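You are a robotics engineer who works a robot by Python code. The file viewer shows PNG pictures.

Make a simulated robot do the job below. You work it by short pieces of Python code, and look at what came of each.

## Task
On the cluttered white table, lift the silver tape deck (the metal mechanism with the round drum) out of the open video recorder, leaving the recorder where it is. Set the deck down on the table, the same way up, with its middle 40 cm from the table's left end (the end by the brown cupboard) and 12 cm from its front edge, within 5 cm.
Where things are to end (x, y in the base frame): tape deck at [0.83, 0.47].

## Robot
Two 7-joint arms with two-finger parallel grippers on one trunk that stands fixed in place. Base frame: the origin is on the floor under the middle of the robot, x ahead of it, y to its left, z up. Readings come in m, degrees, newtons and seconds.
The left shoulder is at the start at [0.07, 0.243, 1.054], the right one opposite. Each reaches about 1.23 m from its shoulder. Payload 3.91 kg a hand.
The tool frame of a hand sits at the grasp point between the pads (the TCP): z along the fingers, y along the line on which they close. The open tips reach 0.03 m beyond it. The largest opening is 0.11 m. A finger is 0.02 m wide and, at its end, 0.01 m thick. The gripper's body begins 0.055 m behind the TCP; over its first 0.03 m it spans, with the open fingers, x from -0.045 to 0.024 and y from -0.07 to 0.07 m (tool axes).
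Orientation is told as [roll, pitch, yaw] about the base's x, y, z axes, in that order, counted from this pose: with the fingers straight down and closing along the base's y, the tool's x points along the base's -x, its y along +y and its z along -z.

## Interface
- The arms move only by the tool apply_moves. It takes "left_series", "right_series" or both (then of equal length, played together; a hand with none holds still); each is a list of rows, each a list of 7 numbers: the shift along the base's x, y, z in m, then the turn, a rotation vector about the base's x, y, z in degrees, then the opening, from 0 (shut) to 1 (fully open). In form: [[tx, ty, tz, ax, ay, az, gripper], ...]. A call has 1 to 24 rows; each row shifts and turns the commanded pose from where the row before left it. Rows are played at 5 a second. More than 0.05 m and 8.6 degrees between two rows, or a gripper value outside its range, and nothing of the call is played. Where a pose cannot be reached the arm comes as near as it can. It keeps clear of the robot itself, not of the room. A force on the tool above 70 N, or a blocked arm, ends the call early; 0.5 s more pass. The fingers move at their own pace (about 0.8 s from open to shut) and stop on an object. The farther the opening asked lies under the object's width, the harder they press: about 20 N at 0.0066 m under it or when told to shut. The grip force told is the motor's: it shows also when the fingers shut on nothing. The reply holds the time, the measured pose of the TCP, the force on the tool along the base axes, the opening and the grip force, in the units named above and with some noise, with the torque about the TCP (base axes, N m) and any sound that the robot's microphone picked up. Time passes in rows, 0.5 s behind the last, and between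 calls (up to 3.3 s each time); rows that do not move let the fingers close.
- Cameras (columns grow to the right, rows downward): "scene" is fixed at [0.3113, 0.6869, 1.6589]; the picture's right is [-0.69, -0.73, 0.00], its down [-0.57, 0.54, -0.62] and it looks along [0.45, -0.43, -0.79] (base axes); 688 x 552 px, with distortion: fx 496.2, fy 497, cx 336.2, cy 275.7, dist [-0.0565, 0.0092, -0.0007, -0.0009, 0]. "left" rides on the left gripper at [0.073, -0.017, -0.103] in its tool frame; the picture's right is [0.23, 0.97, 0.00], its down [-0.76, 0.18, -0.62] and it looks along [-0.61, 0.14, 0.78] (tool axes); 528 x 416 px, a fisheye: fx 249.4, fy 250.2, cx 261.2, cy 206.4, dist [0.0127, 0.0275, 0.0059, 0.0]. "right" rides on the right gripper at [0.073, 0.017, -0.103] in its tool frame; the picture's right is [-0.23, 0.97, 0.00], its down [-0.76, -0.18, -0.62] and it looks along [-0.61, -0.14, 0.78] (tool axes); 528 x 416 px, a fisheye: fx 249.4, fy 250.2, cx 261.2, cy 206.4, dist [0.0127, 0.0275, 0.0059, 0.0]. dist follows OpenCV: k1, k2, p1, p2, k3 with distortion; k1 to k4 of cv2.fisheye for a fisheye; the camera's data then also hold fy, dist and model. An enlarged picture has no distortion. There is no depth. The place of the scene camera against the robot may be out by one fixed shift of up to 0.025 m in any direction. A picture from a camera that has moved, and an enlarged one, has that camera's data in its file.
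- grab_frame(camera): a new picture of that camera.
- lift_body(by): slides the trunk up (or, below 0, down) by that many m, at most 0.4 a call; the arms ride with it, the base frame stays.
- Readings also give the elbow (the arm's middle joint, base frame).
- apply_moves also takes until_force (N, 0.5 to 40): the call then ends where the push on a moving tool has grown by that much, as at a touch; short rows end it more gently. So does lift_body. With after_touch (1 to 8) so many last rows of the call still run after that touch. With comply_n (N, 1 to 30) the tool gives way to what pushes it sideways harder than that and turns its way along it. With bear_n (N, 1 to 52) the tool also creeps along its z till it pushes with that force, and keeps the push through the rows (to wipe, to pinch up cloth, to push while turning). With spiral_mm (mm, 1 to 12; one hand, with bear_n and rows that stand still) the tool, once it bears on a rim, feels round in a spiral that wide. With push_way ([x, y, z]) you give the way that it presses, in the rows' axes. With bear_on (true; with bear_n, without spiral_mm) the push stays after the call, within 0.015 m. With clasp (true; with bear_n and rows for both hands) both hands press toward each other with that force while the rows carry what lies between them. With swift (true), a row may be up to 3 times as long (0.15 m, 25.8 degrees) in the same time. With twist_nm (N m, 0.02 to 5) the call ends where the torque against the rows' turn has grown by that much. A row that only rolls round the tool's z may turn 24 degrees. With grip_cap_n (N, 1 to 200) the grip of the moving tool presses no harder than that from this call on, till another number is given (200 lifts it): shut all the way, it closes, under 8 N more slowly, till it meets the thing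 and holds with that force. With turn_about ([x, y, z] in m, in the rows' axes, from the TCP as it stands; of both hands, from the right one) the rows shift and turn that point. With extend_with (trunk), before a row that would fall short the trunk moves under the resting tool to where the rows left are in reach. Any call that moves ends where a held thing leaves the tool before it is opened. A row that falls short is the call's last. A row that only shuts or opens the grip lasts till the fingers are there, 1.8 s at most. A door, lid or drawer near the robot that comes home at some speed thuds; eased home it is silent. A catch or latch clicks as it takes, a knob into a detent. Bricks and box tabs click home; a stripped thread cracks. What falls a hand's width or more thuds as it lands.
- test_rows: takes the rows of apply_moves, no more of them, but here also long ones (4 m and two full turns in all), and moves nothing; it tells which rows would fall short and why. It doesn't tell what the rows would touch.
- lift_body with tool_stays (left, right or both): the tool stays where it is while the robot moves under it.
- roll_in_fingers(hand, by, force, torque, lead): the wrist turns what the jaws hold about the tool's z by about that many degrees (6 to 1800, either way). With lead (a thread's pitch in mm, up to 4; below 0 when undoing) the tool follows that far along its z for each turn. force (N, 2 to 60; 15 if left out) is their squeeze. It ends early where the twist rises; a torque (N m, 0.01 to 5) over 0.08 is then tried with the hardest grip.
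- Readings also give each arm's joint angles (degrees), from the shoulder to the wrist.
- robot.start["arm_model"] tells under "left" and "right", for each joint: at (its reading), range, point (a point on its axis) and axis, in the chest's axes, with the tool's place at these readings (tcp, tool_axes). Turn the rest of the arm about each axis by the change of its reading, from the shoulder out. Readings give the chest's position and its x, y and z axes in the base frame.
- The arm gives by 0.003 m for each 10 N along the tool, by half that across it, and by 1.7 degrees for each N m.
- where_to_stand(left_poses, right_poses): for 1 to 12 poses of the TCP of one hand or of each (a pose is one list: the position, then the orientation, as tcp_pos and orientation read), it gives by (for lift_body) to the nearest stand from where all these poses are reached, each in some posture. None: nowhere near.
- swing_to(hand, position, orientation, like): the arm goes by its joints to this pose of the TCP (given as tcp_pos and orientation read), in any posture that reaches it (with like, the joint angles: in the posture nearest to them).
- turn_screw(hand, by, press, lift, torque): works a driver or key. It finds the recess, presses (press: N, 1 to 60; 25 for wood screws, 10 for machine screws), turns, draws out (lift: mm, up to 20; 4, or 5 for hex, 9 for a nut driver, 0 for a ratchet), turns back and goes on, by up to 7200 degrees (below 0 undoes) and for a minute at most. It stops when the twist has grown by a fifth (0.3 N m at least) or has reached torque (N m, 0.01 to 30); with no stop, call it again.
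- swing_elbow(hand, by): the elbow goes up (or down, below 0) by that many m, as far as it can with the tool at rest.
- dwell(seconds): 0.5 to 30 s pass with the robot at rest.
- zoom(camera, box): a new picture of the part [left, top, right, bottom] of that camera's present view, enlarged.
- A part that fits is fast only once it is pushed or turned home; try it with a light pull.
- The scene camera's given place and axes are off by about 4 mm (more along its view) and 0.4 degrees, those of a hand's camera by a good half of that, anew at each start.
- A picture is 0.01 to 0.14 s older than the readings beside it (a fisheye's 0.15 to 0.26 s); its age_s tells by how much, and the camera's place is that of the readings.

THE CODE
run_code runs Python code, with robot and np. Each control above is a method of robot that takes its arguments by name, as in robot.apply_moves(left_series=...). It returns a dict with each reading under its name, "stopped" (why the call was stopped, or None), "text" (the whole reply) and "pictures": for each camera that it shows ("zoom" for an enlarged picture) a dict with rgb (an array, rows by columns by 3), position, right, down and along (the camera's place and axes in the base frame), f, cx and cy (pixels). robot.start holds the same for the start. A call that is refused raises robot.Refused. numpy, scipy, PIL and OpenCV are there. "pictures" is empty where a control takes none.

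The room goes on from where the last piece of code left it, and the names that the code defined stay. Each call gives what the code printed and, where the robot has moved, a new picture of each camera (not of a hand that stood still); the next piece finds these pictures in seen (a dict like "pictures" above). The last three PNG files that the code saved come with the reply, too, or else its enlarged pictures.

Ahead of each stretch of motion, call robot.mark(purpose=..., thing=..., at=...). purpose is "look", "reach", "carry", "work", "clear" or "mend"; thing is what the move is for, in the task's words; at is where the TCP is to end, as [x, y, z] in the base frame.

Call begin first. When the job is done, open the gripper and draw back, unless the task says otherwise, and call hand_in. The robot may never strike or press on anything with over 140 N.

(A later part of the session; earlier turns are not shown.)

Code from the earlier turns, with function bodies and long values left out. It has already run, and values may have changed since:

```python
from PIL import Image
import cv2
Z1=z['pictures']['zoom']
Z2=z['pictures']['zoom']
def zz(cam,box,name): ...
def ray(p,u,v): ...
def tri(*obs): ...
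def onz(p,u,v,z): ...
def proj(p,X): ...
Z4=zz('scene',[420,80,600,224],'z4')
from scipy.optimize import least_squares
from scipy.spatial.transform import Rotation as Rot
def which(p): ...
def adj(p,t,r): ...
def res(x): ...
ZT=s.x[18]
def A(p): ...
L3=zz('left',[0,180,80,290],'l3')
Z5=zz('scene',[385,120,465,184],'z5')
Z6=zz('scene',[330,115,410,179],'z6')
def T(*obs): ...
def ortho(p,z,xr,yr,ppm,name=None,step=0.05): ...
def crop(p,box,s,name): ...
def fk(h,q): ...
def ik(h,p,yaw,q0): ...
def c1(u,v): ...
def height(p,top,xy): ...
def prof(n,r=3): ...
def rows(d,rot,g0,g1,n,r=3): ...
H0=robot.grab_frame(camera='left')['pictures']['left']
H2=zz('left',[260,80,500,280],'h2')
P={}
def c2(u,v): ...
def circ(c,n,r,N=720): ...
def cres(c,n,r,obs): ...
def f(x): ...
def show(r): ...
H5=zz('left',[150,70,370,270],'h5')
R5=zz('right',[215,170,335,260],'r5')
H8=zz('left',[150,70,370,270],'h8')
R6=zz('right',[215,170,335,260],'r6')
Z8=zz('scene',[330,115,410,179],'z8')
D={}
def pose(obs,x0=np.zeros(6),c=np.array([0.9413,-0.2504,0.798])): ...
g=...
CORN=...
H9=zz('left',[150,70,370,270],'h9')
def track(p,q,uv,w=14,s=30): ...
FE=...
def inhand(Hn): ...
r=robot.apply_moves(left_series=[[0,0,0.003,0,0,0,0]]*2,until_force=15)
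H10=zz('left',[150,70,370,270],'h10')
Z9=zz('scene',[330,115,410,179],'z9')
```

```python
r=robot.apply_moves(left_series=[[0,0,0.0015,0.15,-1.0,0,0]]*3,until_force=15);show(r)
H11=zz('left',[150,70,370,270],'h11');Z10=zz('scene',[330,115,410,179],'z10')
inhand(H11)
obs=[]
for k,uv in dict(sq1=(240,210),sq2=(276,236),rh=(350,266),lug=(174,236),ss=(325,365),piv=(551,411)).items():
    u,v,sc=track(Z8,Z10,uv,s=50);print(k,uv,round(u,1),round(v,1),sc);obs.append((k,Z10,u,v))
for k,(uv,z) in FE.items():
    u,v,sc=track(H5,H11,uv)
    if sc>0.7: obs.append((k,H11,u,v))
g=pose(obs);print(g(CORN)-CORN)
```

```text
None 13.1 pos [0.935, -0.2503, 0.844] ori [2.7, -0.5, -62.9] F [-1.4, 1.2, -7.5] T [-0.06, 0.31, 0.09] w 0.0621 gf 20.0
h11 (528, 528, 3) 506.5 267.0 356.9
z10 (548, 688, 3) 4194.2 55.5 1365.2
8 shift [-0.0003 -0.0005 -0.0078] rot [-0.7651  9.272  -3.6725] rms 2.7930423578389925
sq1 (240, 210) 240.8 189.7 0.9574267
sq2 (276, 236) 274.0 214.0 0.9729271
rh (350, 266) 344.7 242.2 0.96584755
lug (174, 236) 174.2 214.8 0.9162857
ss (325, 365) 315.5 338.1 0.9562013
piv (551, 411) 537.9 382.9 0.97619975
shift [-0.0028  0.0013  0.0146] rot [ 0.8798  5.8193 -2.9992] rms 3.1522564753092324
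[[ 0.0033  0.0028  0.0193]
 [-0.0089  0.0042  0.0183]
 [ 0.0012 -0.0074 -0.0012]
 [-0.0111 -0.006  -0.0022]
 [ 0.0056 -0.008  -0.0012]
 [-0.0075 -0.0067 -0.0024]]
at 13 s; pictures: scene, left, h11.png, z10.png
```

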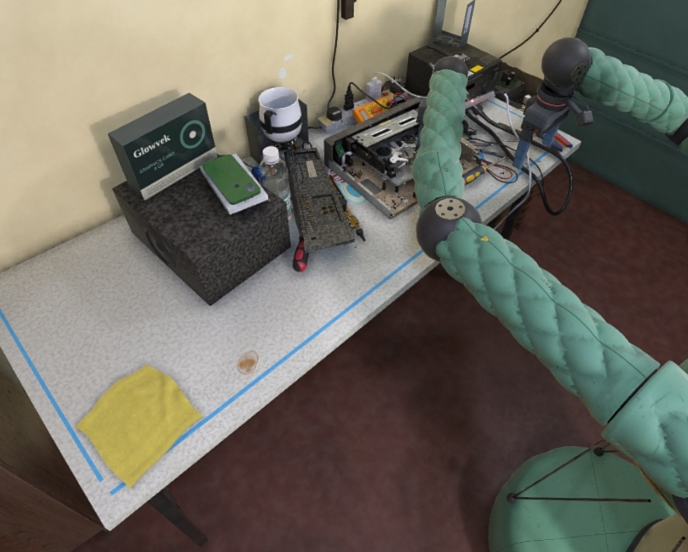

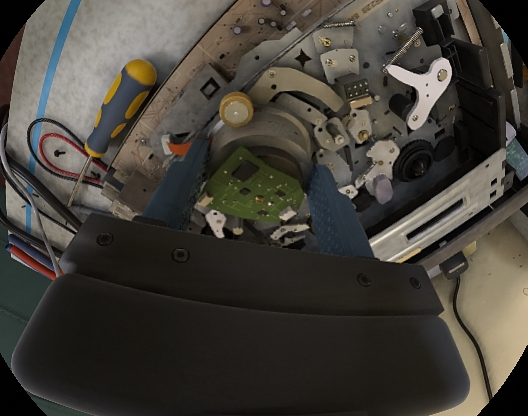

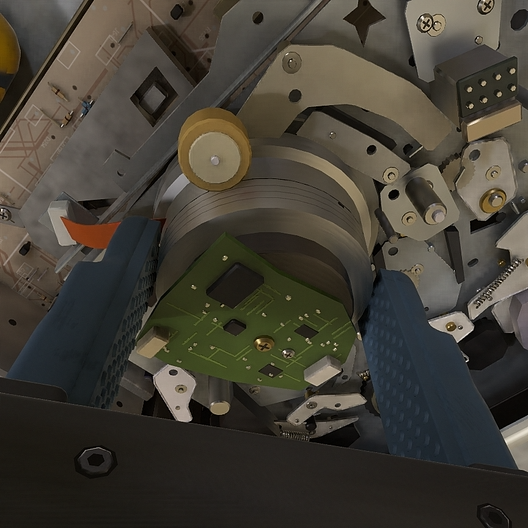

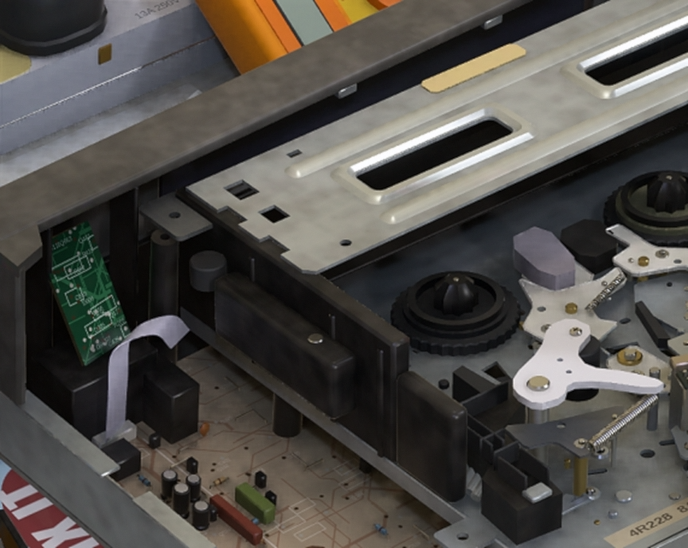

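```python
robot.mark(purpose='mend',thing='tape deck',at=[0.936,-0.2515,0.828])
r=robot.apply_moves(left_series=[[0.0,-0.0004,-0.002,0,0,1.0,0],[0.0003,-0.0004,-0.003,0,0,1.0,0],[0.0004,-0.0004,-0.003,0,0,0.6,0],[0.0004,0,-0.004,0,0,0,0],[0,0,-0.003,0,0,0,0],[0,0,-0.002,0,0,0,0]],until_force=9);show(r)
H12=zz('left',[150,70,370,270],'h12');Z11=zz('scene',[330,115,410,179],'z11');R7=zz('right',[215,170,335,260],'r7')
obs=[]
for k,uv in dict(sq1=(240,210),sq2=(276,236),rh=(350,266),lug=(174,236),ss=(325,365),piv=(551,411)).items():
    u,v,sc=track(Z8,Z11,uv,s=50);print(k,uv,round(u,1),round(v,1),sc);obs.append((k,Z11,u,v))
for k,(uv,z) in FE.items():
    u,v,sc=track(H5,H12,uv)
    if sc>0.7: obs.append((k,H12,u,v))
g=pose(obs);print(g(CORN)-CORN)
```

```text
None 14.6 pos [0.9366, -0.2512, 0.8329] ori [4.5, -0.8, -60.8] F [-1.9, 1.7, 5.4] T [0.36, -0.47, -0.22] w 0.0618 gf 20.0
h12 (528, 528, 3) 506.5 267.0 356.9
z11 (548, 688, 3) 4194.2 55.5 1365.2
r7 (528, 528, 3) 1058.3 201.0 225.2
sq1 (240, 210) 240.4 192.3 0.9701345
sq2 (276, 236) 274.5 221.3 0.9756089
rh (350, 266) 346.1 255.9 0.98591775
lug (174, 236) 174.1 216.6 0.9215692
ss (325, 365) 316.6 356.5 0.9234614
piv (551, 411) 538.1 412.5 0.94351894
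shift [-0.0004 -0.002   0.0016] rot [-0.6128 -0.1056 -1.645 ] rms 3.0058861125185343
[[ 0.0044 -0.0016 -0.0003]
 [-0.0023 -0.001   0.0022]
 [ 0.0038 -0.0073  0.0003]
 [-0.0029 -0.0067  0.0028]
 [ 0.0038 -0.0068  0.0003]
 [-0.0034 -0.0062  0.0029]]
at 15 s; pictures: scene, left, h12.png, z11.png, r7.png
```

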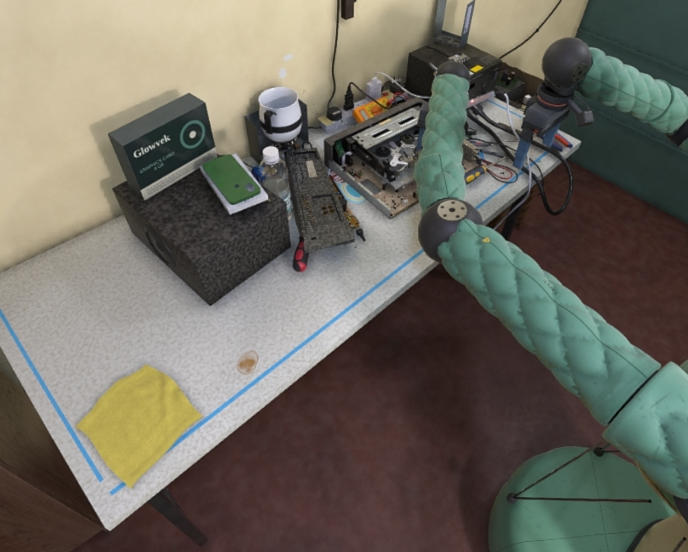

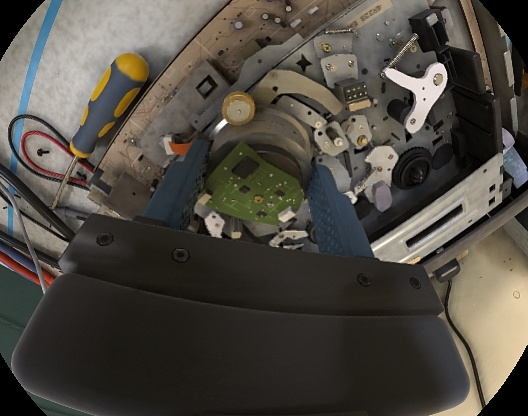

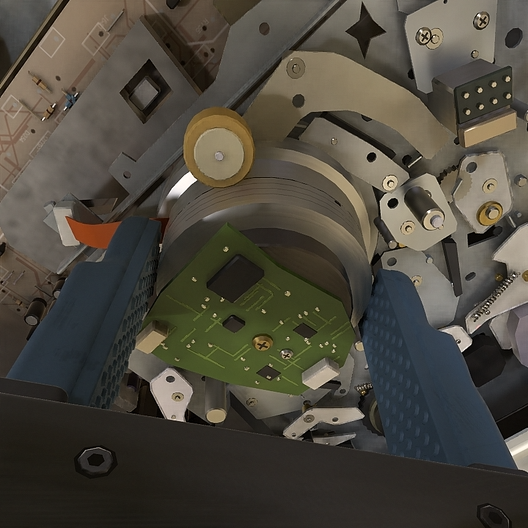

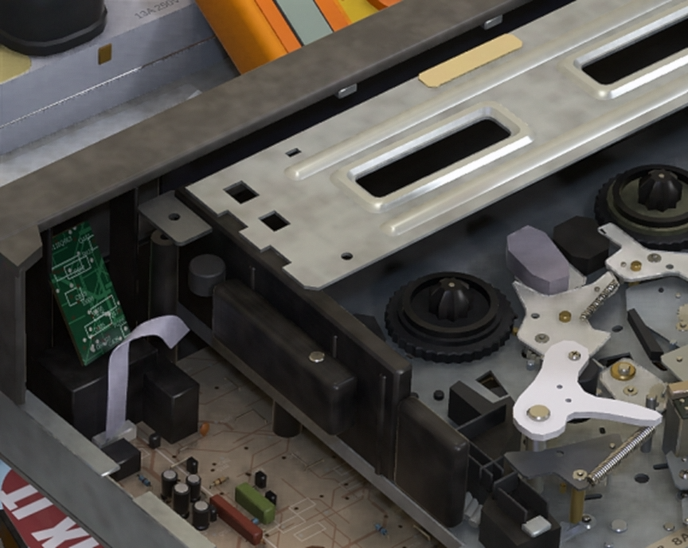

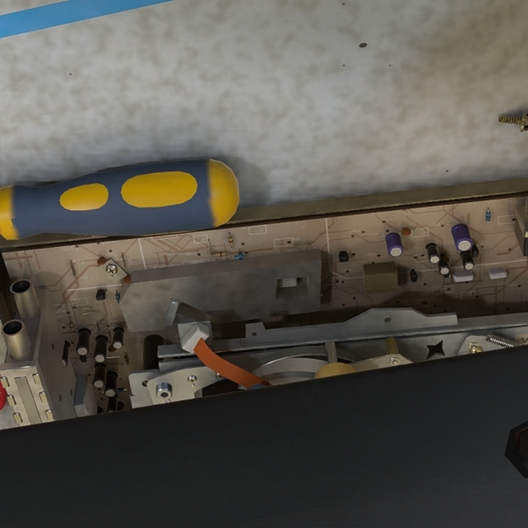

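```python
H13=zz('left',[390,0,528,190],'h13')
crop(H0,(150,130,330,260),6,'c5')
crop(Z2,(400,40,688,330),3,'c6')
```

```text
h13 (528, 528, 3) 254.7 -18.4 546.0
at 15 s; pictures: h13.png, c5.png, c6.png
```

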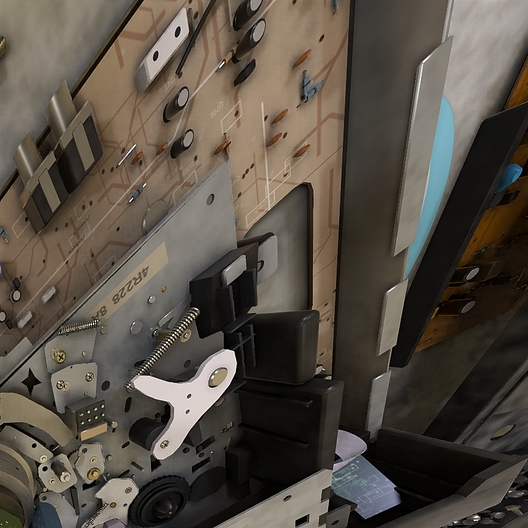

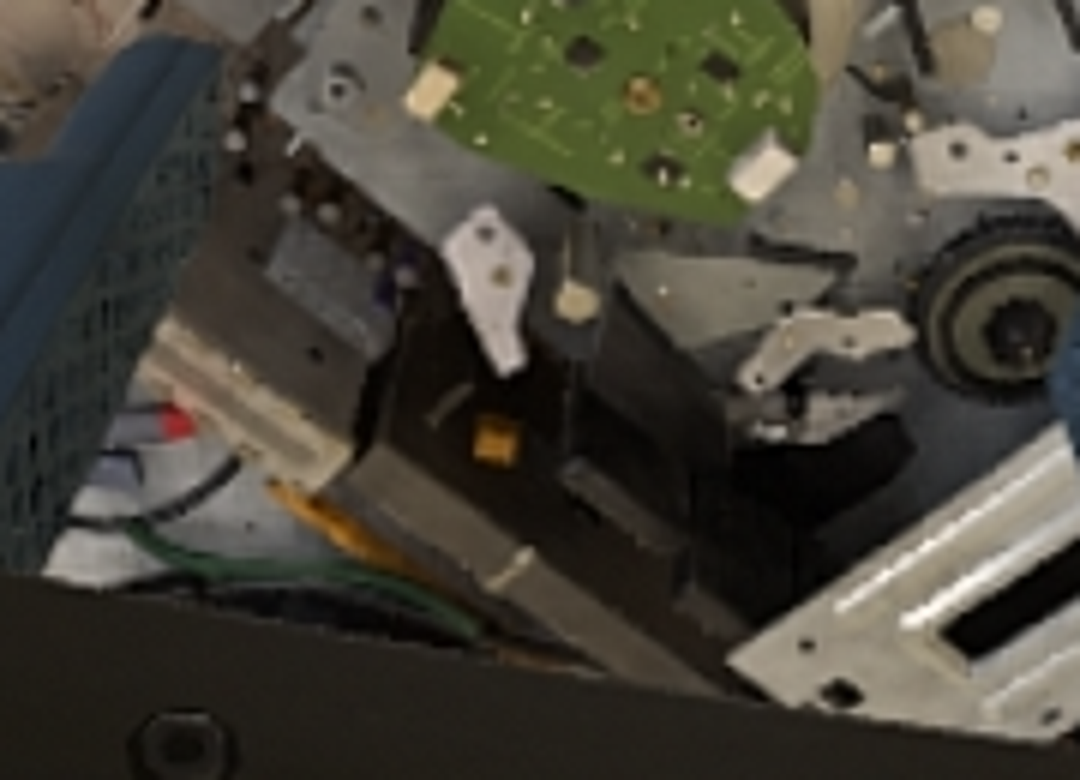

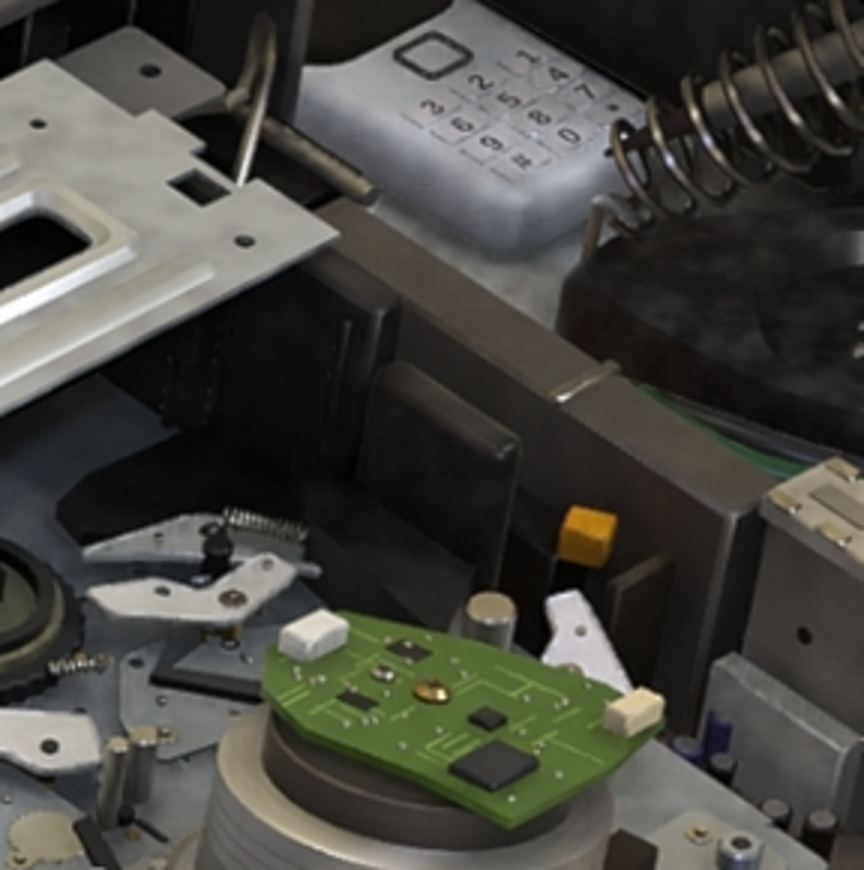

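```python
crop(H2,(190,0,400,230),4,'c7')
crop(L3,(160,130,380,410),4,'c8')
crop(Z6,(150,180,520,548),3,'c9')
```

```text
at 15 s; pictures: c7.png, c8.png, c9.png
```

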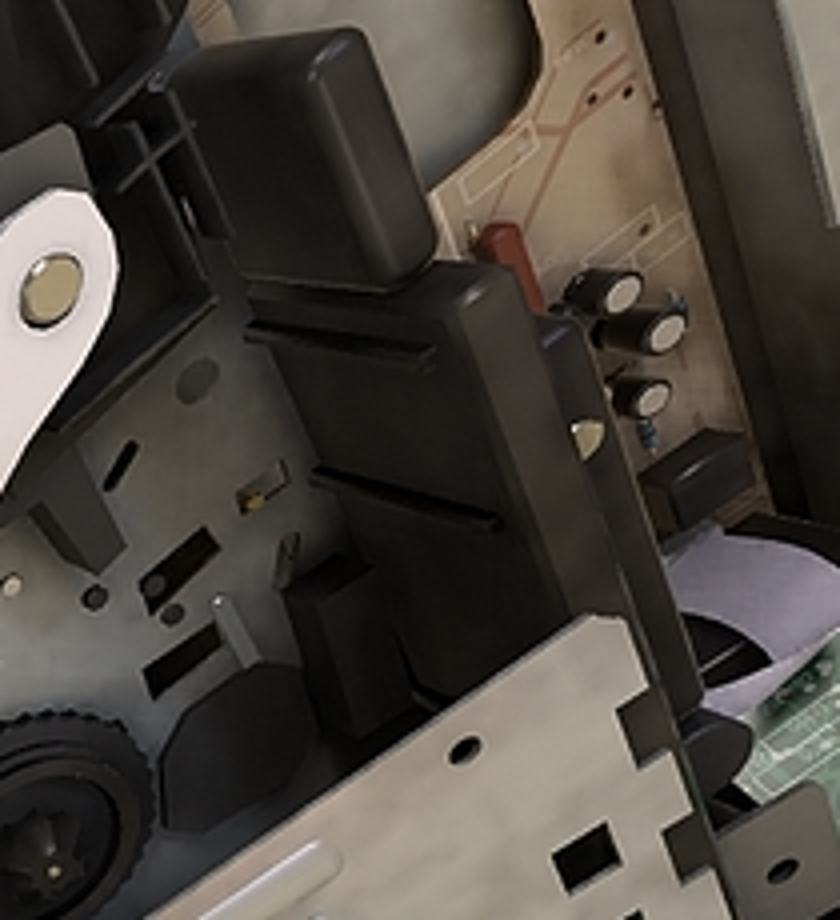

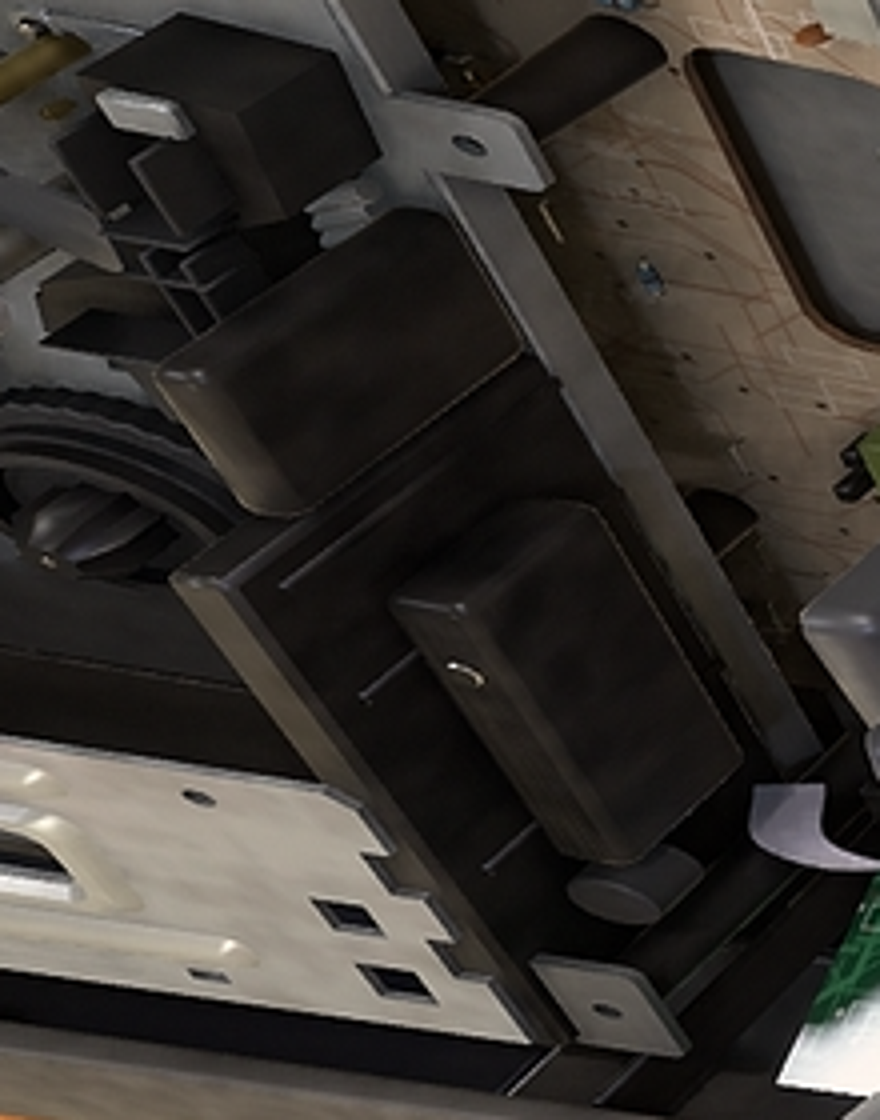

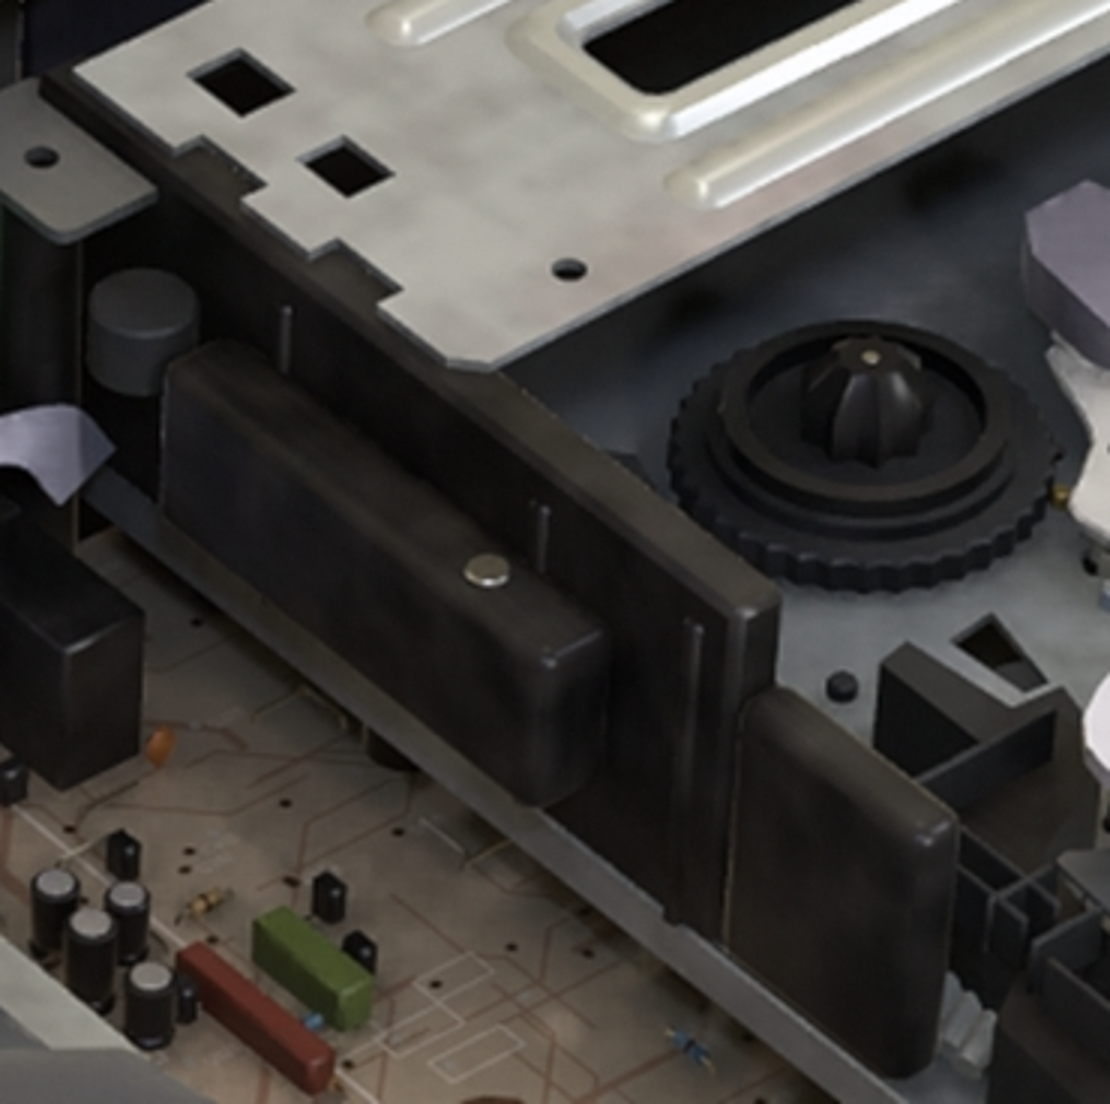

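```python
def cc(x0,y0,s): return lambda u,v:(x0+(u+.5)/s-.5,y0+(v+.5)/s-.5)
c5,c6,c7,c8,c9=cc(150,130,6),cc(400,40,3),cc(190,0,4),cc(160,130,4),cc(150,180,3)
M0=np.array([1.007,-0.21,0]);RD=Rot.from_euler('z',-4.6,degrees=True).as_matrix()
def dk(nm,*obs):
    X,e=T(*obs);print(nm,X,'deck',(X-M0)@RD,e)
dk('L main front top',(H2,*c7(490,278)),(L3,*c8(200,583)),(Z6,*c9(755,598)))
dk('L low front top',(H2,*c7(338,48)),(L3,*c8(175,378)),(Z6,*c9(938,818)))
dk('L low rear top',(H2,*c7(412,258)),(L3,*c8(265,505)),(Z6,*c9(765,700)))
dk('L outer block front top',(L3,*c8(430,606)),(Z6,*c9(570,640)))
dk('plate FL',(H2,*c7(588,615)),(L3,*c8(325,788)),(Z6,*c9(490,370)))
dk('R low front top',(H0,*c5(572,470)),(Z2,*c6(510,443)))
dk('R low rear top',(H0,*c5(672,545)),(Z2,*c6(392,368)))
dk('R main front top',(H0,*c5(685,598)),(Z2,*c6(388,300)))
dk('plate FR',(H0,*c5(727,662)),(Z2,*c6(340,234)))
dk('orange',(H0,*c5(494,447)),(Z2,*c6(590,520)))
dk('rec wall wire in',(H0,*c5(528,552)),(Z2,*c6(556,398)))
dk('rec wall wire out',(H0,*c5(492,588)),(Z2,*c6(615,366)))
dk('rec wall front in',(H0,*c5(380,445)),(Z2,*c6(730,518)))
dk('white lever tip',(H0,*c5(512,370)),(Z2,*c6(562,595)))
dk('base FR',(H0,*c5(272,103)),(Z5,588,302))
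dk('tuner',(H0,*c5(352,452)),(Z2,*c6(765,495)))
dk('spring',(H0,*c5(760,432)),(Z2,*c6(295,530)))
ortho(Z4,0.85,(0.8,1.2),(-0.65,-0.25),2000,'o1');
```

```text
L main front top [ 1.0039 -0.0984  0.8195] deck [-0.012   0.111   0.8195] [0.0001, 0.0007, 0.0008]
L low front top [ 0.9748 -0.0964  0.8091] deck [-0.0412  0.1107  0.8091] [0.0001, 0.0007, 0.0008]
L low rear top [ 1.0011 -0.0988  0.8082] deck [-0.0148  0.1104  0.8082] [0.0001, 0.0011, 0.0012]
L outer block front top [ 1.0249 -0.0935  0.805 ] deck [0.0085 0.1176 0.805 ] [0.0007, 0.0007]
plate FL [ 1.0501 -0.1054  0.82  ] deck [0.0346 0.1077 0.82  ] [0.0006, 0.0007, 0.0006]
R low front top [ 0.9881 -0.3275  0.8057] deck [-0.0094 -0.1186  0.8057] [0.0012, 0.0012]
R low rear top [ 1.0159 -0.3316  0.8032] deck [ 0.0186 -0.1205  0.8032] [0.0013, 0.0013]
R main front top [ 1.0215 -0.3347  0.8119] deck [ 0.0245 -0.1231  0.8119] [0.001, 0.001]
plate FR [ 1.0396 -0.3434  0.8114] deck [ 0.0432 -0.1304  0.8114] [0.0006, 0.0006]
orange [ 0.9819 -0.3462  0.7851] deck [-0.0141 -0.1378  0.7851] [0.0016, 0.0016]
rec wall wire in [ 1.0006 -0.3586  0.7928] deck [ 0.0055 -0.1486  0.7928] [0.0018, 0.0018]
rec wall wire out [ 1.0001 -0.3719  0.7931] deck [ 0.0061 -0.1619  0.7931] [0.0011, 0.0011]
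rec wall front in [ 0.9611 -0.3547  0.7928] deck [-0.0341 -0.1479  0.7928] [0.0017, 0.0017]
white lever tip [ 0.9744 -0.3306  0.7822] deck [-0.0228 -0.1228  0.7822] [0.0015, 0.0015]
base FR [ 0.9064 -0.3158  0.7743] deck [-0.0918 -0.1135  0.7743] [0.0014, 0.0014]
tuner [ 0.9552 -0.3536  0.8009] deck [-0.0401 -0.1473  0.8009] [0.0015, 0.0015]
spring [ 1.0198 -0.3128  0.7805] deck [ 0.021  -0.1014  0.7805] [0.0017, 0.0017]
at 15 s; pictures: o1.png
```

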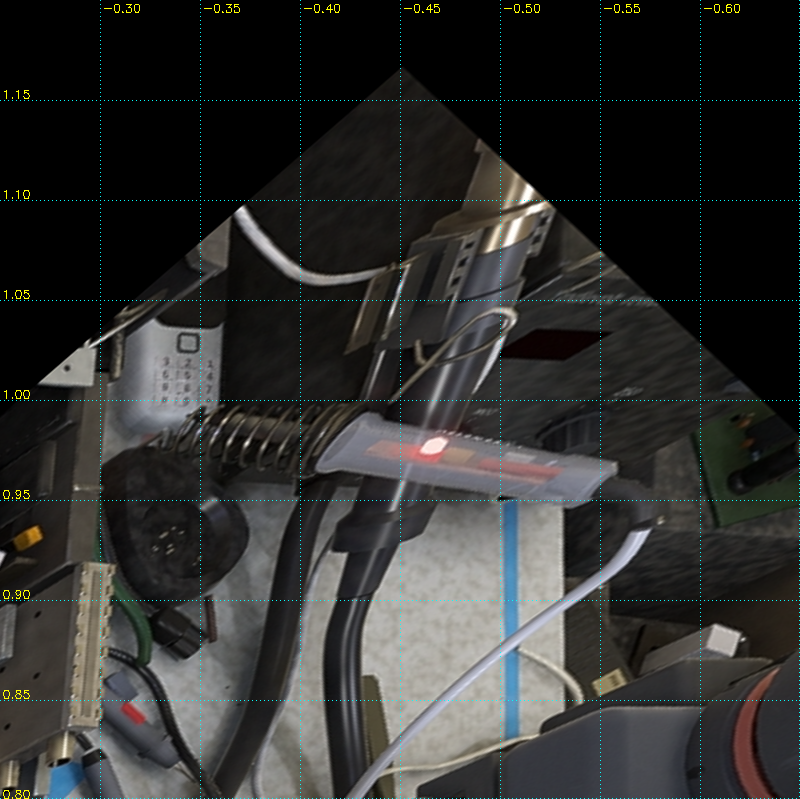

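```python
def Rof(o): return Rot.from_euler('xyz',o,degrees=True)
def drot(o0,o1): return np.degrees((Rof(o1)*Rof(o0).inv()).as_rotvec())
GL=g(M0+RD@[-0.009,0.111,0.80]);GR=g(M0+RD@[0.0,-0.1145,0.80]);print(GL,GR)
GL[2]=0.82;GR[2]=0.82;YAW=-6.2
pl=np.array(r['left_tcp_pos']);pr=np.array(r['right_tcp_pos'])
for yawend in (6.2,0,-10):
    mid=(GL+GR)/2;end=np.array([0.826,0.47,0.82]);Rz=Rot.from_euler('z',yawend,degrees=True).as_matrix()
    def way(p0,o0,G):
        W_=[p0,G+[0,0,0.08],G,G+[0,0,0.09],G+[-0.17,0.15,0.09],end+Rz@(G-mid)+[0,0,0.07],end+Rz@(G-mid)+[0,0,-0.03]]
        rs=[drot(o0,[0,0,YAW]),[0,0,0],[0,0,0],[0,0,0],[0,0,yawend],[0,0,0]]
        return [[float(v) for v in (*(b-a),*q,0.3)] for a,b,q in zip(W_[:-1],W_[1:],rs)]
    print(yawend,robot.test_rows(left_series=way(pl,r['left_orientation'],GL),right_series=way(pr,r['right_orientation'],GR))['text'])
print(onz(A(Z1),520,140,ZT),onz(A(Z1),480,160,0.76))
```

```text
[ 1.0108 -0.1025  0.8001] [ 0.9952 -0.3277  0.8025]
6.2 every row is in reach
0 every row is in reach
-10 every row is in reach
[ 1.0474 -0.5048  0.7418] [ 1.0377 -0.4327  0.76  ]
at 15 s; pictures: scene
```

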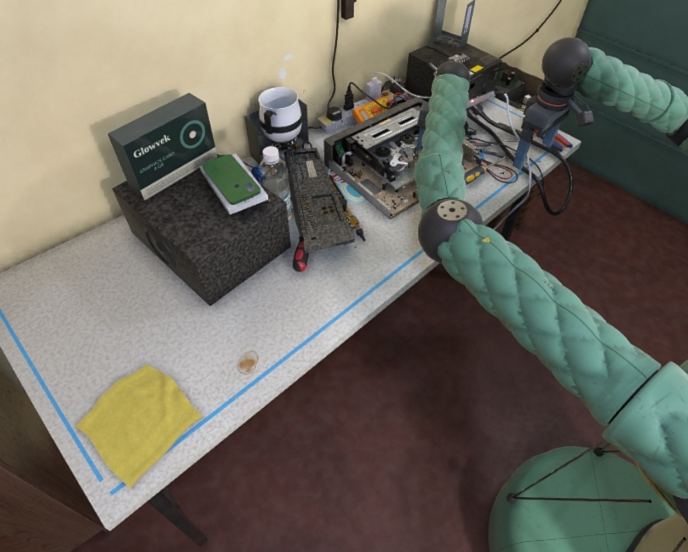

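```python
robot.mark(purpose='mend',thing='tape deck',at=[0.9366,-0.2512,0.88])
r=robot.apply_moves(left_series=[[0,0,0,0,0,0,0.75]]);show(r)
pl=np.array(r['left_tcp_pos']);pr=np.array(r['right_tcp_pos'])
N=21
def seg(i0,i1,r_=3):
    w=np.zeros(N);w[i0:i1]=prof(i1-i0,r_);return w
HZ=0.885
dl=np.outer(seg(0,4,1),[0,0,HZ-pl[2]])+np.outer(seg(3,13,2),[*(GL-pl)[:2],0])
al=np.outer(seg(3,13,2),drot(r['left_orientation'],[0,0,YAW]))
gl=0.75+(0.25-0.75)*np.cumsum(seg(5,13,1))
dr=np.outer(seg(7,21),np.array([GR[0],GR[1],HZ])-pr)
ar=np.outer(seg(7,21),drot(r['right_orientation'],[0,0,YAW]))
gr=1+(0.22-1)*np.cumsum(seg(7,20,1))
PL=pl+np.cumsum(dl,0);PR=pr+np.cumsum(dr,0);dm=np.linalg.norm((PL-PR)[:,:2],axis=1);print(dm)
assert dm.min()>0.21 and r['left_gripper_width']>0.075
robot.mark(purpose='reach',thing='tape deck',at=GL.tolist())
r=robot.apply_moves(left_series=np.c_[dl,al,gl].tolist(),right_series=np.c_[dr,ar,np.clip(gr,0,1)].tolist())
def show2(r):
    print(r['stopped'],r['clock'])
    for h in('left','right'): print(' ',h,'pos',r[h+'_tcp_pos'],'ori',r[h+'_orientation'],'F',r[h+'_contact_force'],'T',r[h+'_ft_torque'],'w',r[h+'_gripper_width'],'gf',r[h+'_gripper_force'])
    if 'sound' in r['text']: print([l for l in r['text'].split('\n') if 'sound' in l])
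show2(r)
A1=zz('left',[170,50,350,230],'a1');B1=zz('right',[170,50,350,230],'b1')
```

```text
None 16.5 pos [0.9348, -0.2521, 0.833] ori [3.8, -0.8, -60.4] F [0.0, -0.5, -0.4] T [-0.02, -0.02, 0.01] w 0.0824 gf 0.0
[0.2781 0.2781 0.2781 0.2801 0.2866 0.2964 0.3073 0.315  0.314  0.3056
 0.2967 0.2873 0.2719 0.2545 0.2401 0.2293 0.2226 0.2204 0.2221 0.2247
 0.2257]
None 21.6
  left pos [1.0116, -0.1019, 0.8833] ori [-0.5, -0.1, -6.4] F [-0.7, 0.8, 0.4] T [-0.02, 0.03, 0.01] w 0.0278 gf 0.0
  right pos [0.9934, -0.3262, 0.8865] ori [0.1, 0.0, -5.9] F [-0.1, -0.3, -0.7] T [0.02, -0.02, -0.04] w 0.024 gf 0.1
a1 (528, 528, 3) 612.3 267.6 462.5
b1 (528, 528, 3) 612.3 267.6 462.5
at 22 s; pictures: scene, right, left, a1.png, b1.png
```

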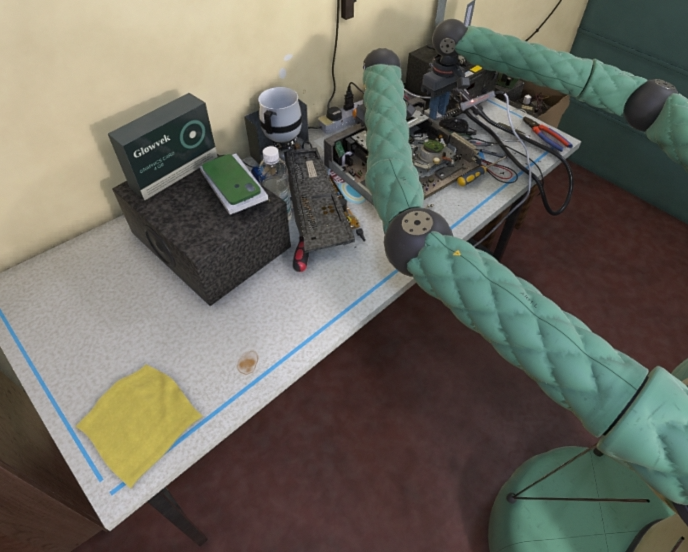

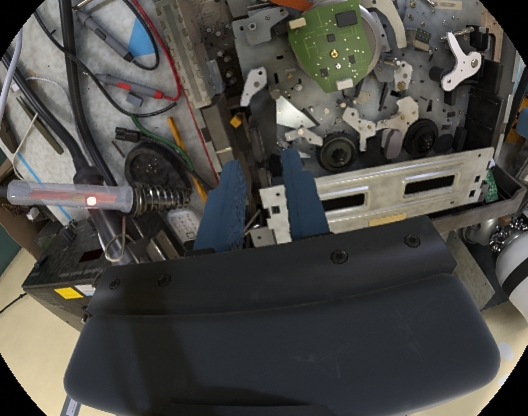

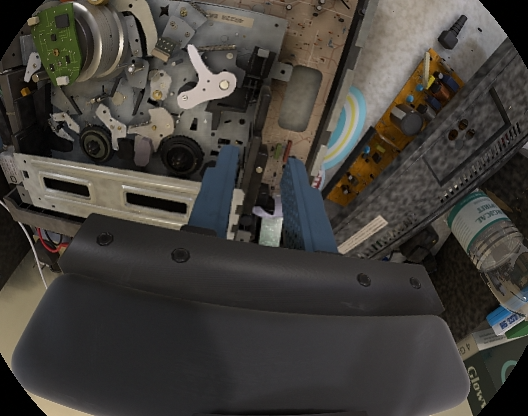

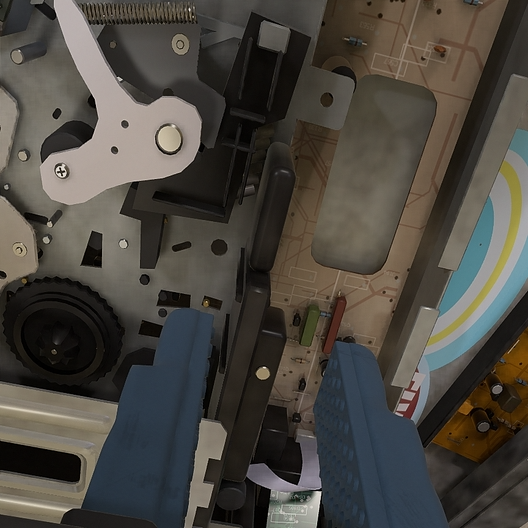

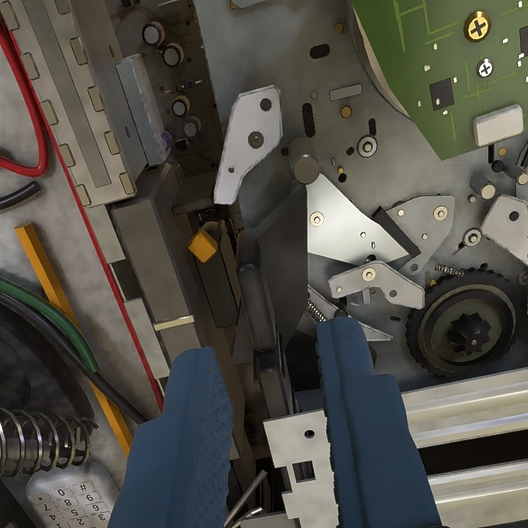

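```python
A0=robot.grab_frame(camera='left')['pictures']['left'];B0=robot.grab_frame(camera='right')['pictures']['right']
def gam(nm,gm=0.6):
    im=np.array(Image.open(nm+'.png')).astype(float)/255;Image.fromarray((255*im**gm).astype(np.uint8)).save(nm+'.png')
B2=zz('right',[215,100,305,200],'b2');gam('b2')
A2=zz('left',[0,70,80,180],'a2');gam('a2')
Z12=zz('scene',[405,85,505,165],'z12');gam('z12',0.7)
```

```text
b2 (528, 528, 3) 1226.8 270.2 559.5
a2 (528, 528, 3) 589.9 1043.2 572.9
z12 (548, 688, 3) 3304.8 -457.1 1286.4
at 22 s; pictures: b2.png, a2.png, z12.png
```

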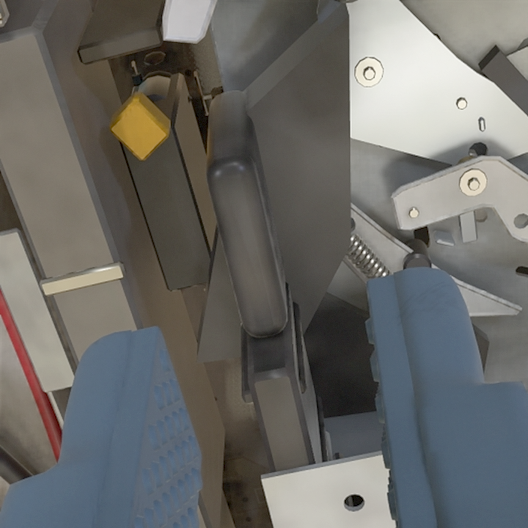

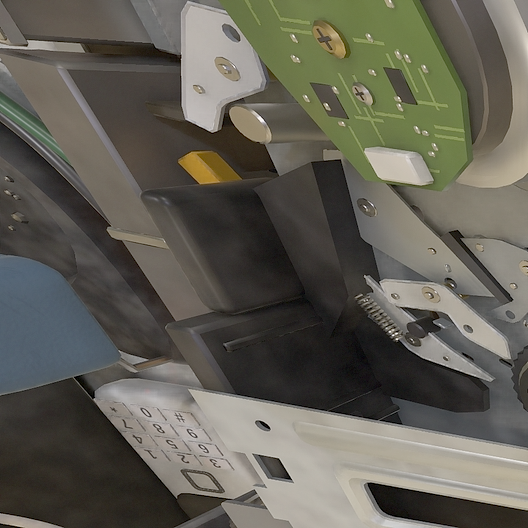

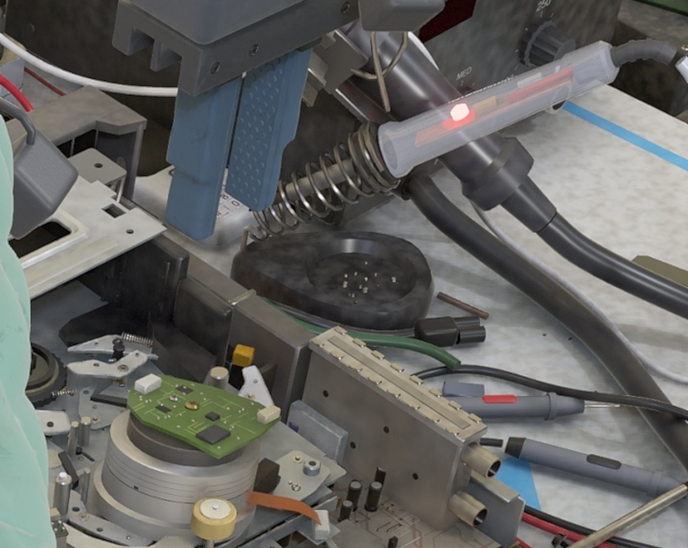

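```python
def tt(nm,*o):
    X,e=T(*o);print(nm,X,e);return X
rf=tt('R low front',(B2,231,170),(A2,150,196))
rb=tt('R low rear',(B2,266,330),(A2,218,309))
tt('R main front',(B2,273,373),(A2,171,326))
tt('plate FR',(B2,261,476),(A2,188,389),(Z12,166,229))
tt('hole',(B2,353,503),(A2,262,425),(Z12,130,232))
tt('orange',(B2,139,132),(A2,192,160),(Z12,244,350))
tt('wire in',(B2,121,270),(A2,165,243),(Z12,234,303))
tt('wedge corner',(B2,347,4),(A2,312,162))
tt('wedge at wall',(B2,250,106),(A2,256,188))
tt('wedge at wall2',(B2,288,290),(A2,303,292))
tt('gold',(B1,477,25),(A2,326,37),(Z12,192,405))
tt('led',(B0,91,200),(Z12,459,110))
tt('coil',(B0,133,199),(Z12,388,150))
print('L main front',onz(A(A1),259,289,0.8195),'L low front',onz(A(A1),282,170,0.809),'outer blk',onz(A(A1),272,338,0.805),'screw',onz(A(A1),263,373,0.8085))
print('fingers',onz(A(A1),213,313,0.8533),onz(A(A1),333,343,0.8533),onz(A(B2),160,327,0.8565),onz(A(B2),368,279,0.8565))
ortho(A1,0.815,(0.95,1.08),(-0.16,-0.04),6000,'o1',0.01);gam('o1')
ortho(B1,0.81,(0.93,1.06),(-0.39,-0.27),6000,'o2',0.01);gam('o2')
```

```text
R low front [ 0.9816 -0.3281  0.8171] [0.0003, 0.0003]
R low rear [ 1.0083 -0.3319  0.8163] [0.0002, 0.0002]
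R main front [ 1.0092 -0.3311  0.8289] [0.0002, 0.0002]
plate FR [ 1.0275 -0.339   0.8273] [0.0005, 0.0019, 0.002]
hole [ 1.0372 -0.3267  0.8268] [0.0002, 0.0019, 0.0021]
orange [ 0.9797 -0.344   0.7883] [0.0015, 0.0024, 0.0022]
wire in [ 0.9979 -0.3545  0.7983] [0.0007, 0.0017, 0.0019]
wedge corner [ 0.9726 -0.3066  0.7941] [0.0007, 0.0007]
wedge at wall [ 0.9812 -0.3252  0.795 ] [0.0002, 0.0002]
wedge at wall2 [ 1.01   -0.329   0.7968] [0.0017, 0.0017]
gold [ 0.9451 -0.2597  0.8213] [0.0002, 0.0017, 0.0018]
led [ 0.9722 -0.4584  0.8569] [0.0004, 0.0004]
coil [ 0.9952 -0.4442  0.8326] [0.0013, 0.0013]
L main front [ 1.0081 -0.105   0.8195] L low front [ 0.9784 -0.1021  0.809 ] outer blk [ 1.0304 -0.0985  0.805 ] screw [ 1.0418 -0.1002  0.8085]
fingers [ 1.0011 -0.116   0.8533] [ 1.0055 -0.0866  0.8533] [ 0.9835 -0.3368  0.8565] [ 0.9856 -0.3114  0.8565]
at 22 s; pictures: o1.png, o2.png
```

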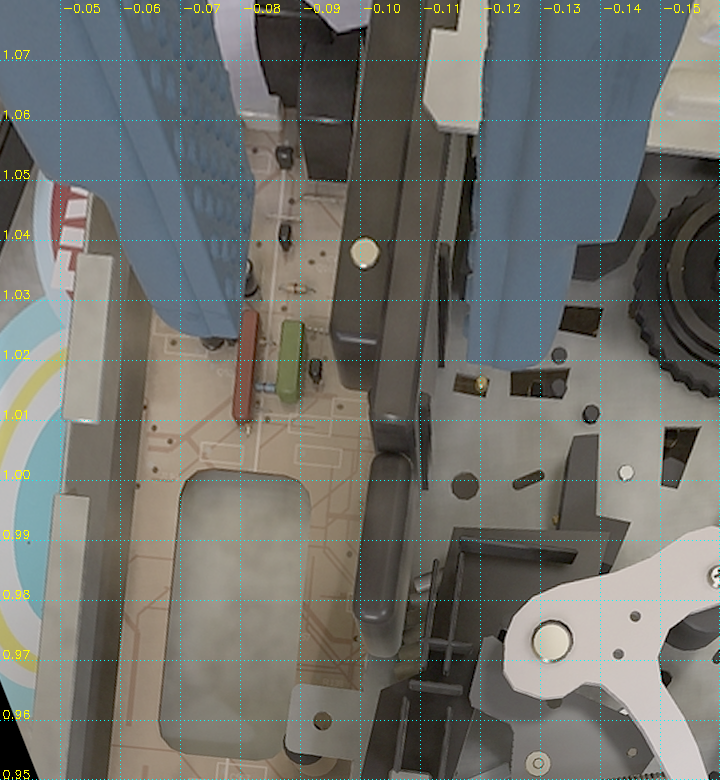

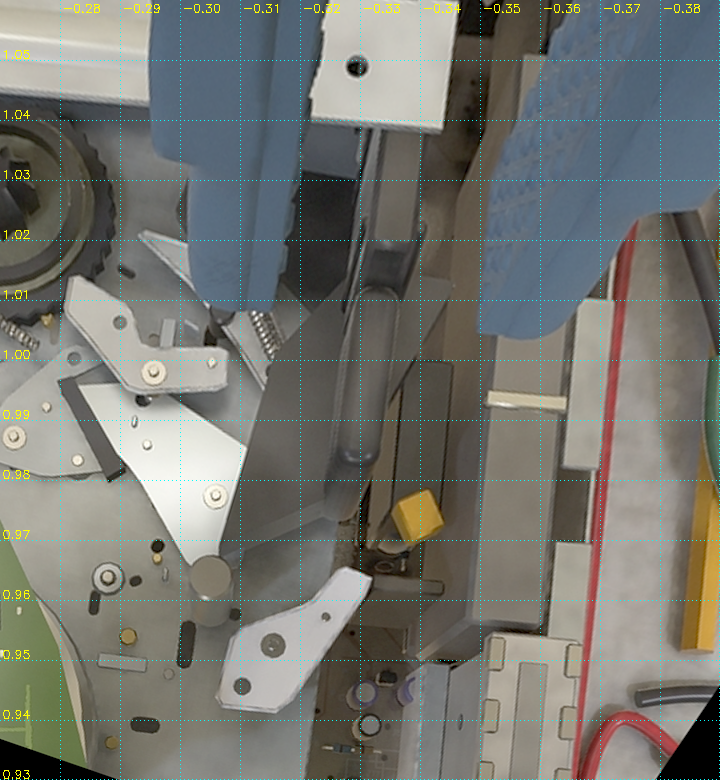

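```python
GL=np.array([1.0125,-0.1054,0.822]);GR=np.array([0.9975,-0.3310,0.825])
robot.mark(purpose='reach',thing='tape deck',at=GL.tolist())
def pos(h): return np.array(r[h+'_tcp_pos'])
r=robot.apply_moves(left_series=rows(GL+[0,0,0.03]-pos('left'),drot(r['left_orientation'],[0,0,-6.3]),0.25,0.22,4,1),
                    right_series=rows(GR+[0,0,0.03]-pos('right'),drot(r['right_orientation'],[0,0,-6.5]),0.22,0.185,4,1));show2(r)
dl=GL-pos('left');dr=GR-pos('right')
if r['stopped'] is None and max(np.linalg.norm(dl[:2]),np.linalg.norm(dr[:2]))<0.004:
    r=robot.apply_moves(left_series=rows(dl,[0,0,0],0.22,0.22,5,1),right_series=rows(dr,[0,0,0],0.185,0.185,5,1),until_force=4);show2(r)
A3=zz('left',[180,90,340,250],'a3');B3=zz('right',[180,90,340,250],'b3');gam('a3');gam('b3')
A4=zz('left',[0,90,80,230],'a4');gam('a4')
```

```text
None 22.9
  left pos [1.0128, -0.1075, 0.8512] ori [0.0, -0.2, -6.3] F [0.6, -0.5, -0.1] T [0.0, -0.02, -0.01] w 0.0248 gf 0.0
  right pos [0.9971, -0.3306, 0.8554] ori [-0.1, -0.2, -6.9] F [-0.6, -0.2, -0.9] T [0.02, -0.02, 0.03] w 0.021 gf 0.0
None 24.6
  left pos [1.0138, -0.1048, 0.8215] ori [0.0, -0.2, -6.3] F [0.1, -0.1, -0.9] T [-0.02, 0.0, -0.01] w 0.0248 gf 0.1
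  right pos [0.9984, -0.3311, 0.825] ori [-0.2, -0.2, -6.9] F [-0.1, 0.7, -0.1] T [0.03, 0.0, 0.03] w 0.021 gf 0.0
a3 (528, 528, 3) 740.2 268.0 388.0
b3 (528, 528, 3) 740.2 268.0 388.0
a4 (528, 528, 3) 587.0 1021.3 445.1
at 25 s; pictures: scene, right, left, a3.png, b3.png, a4.png
```

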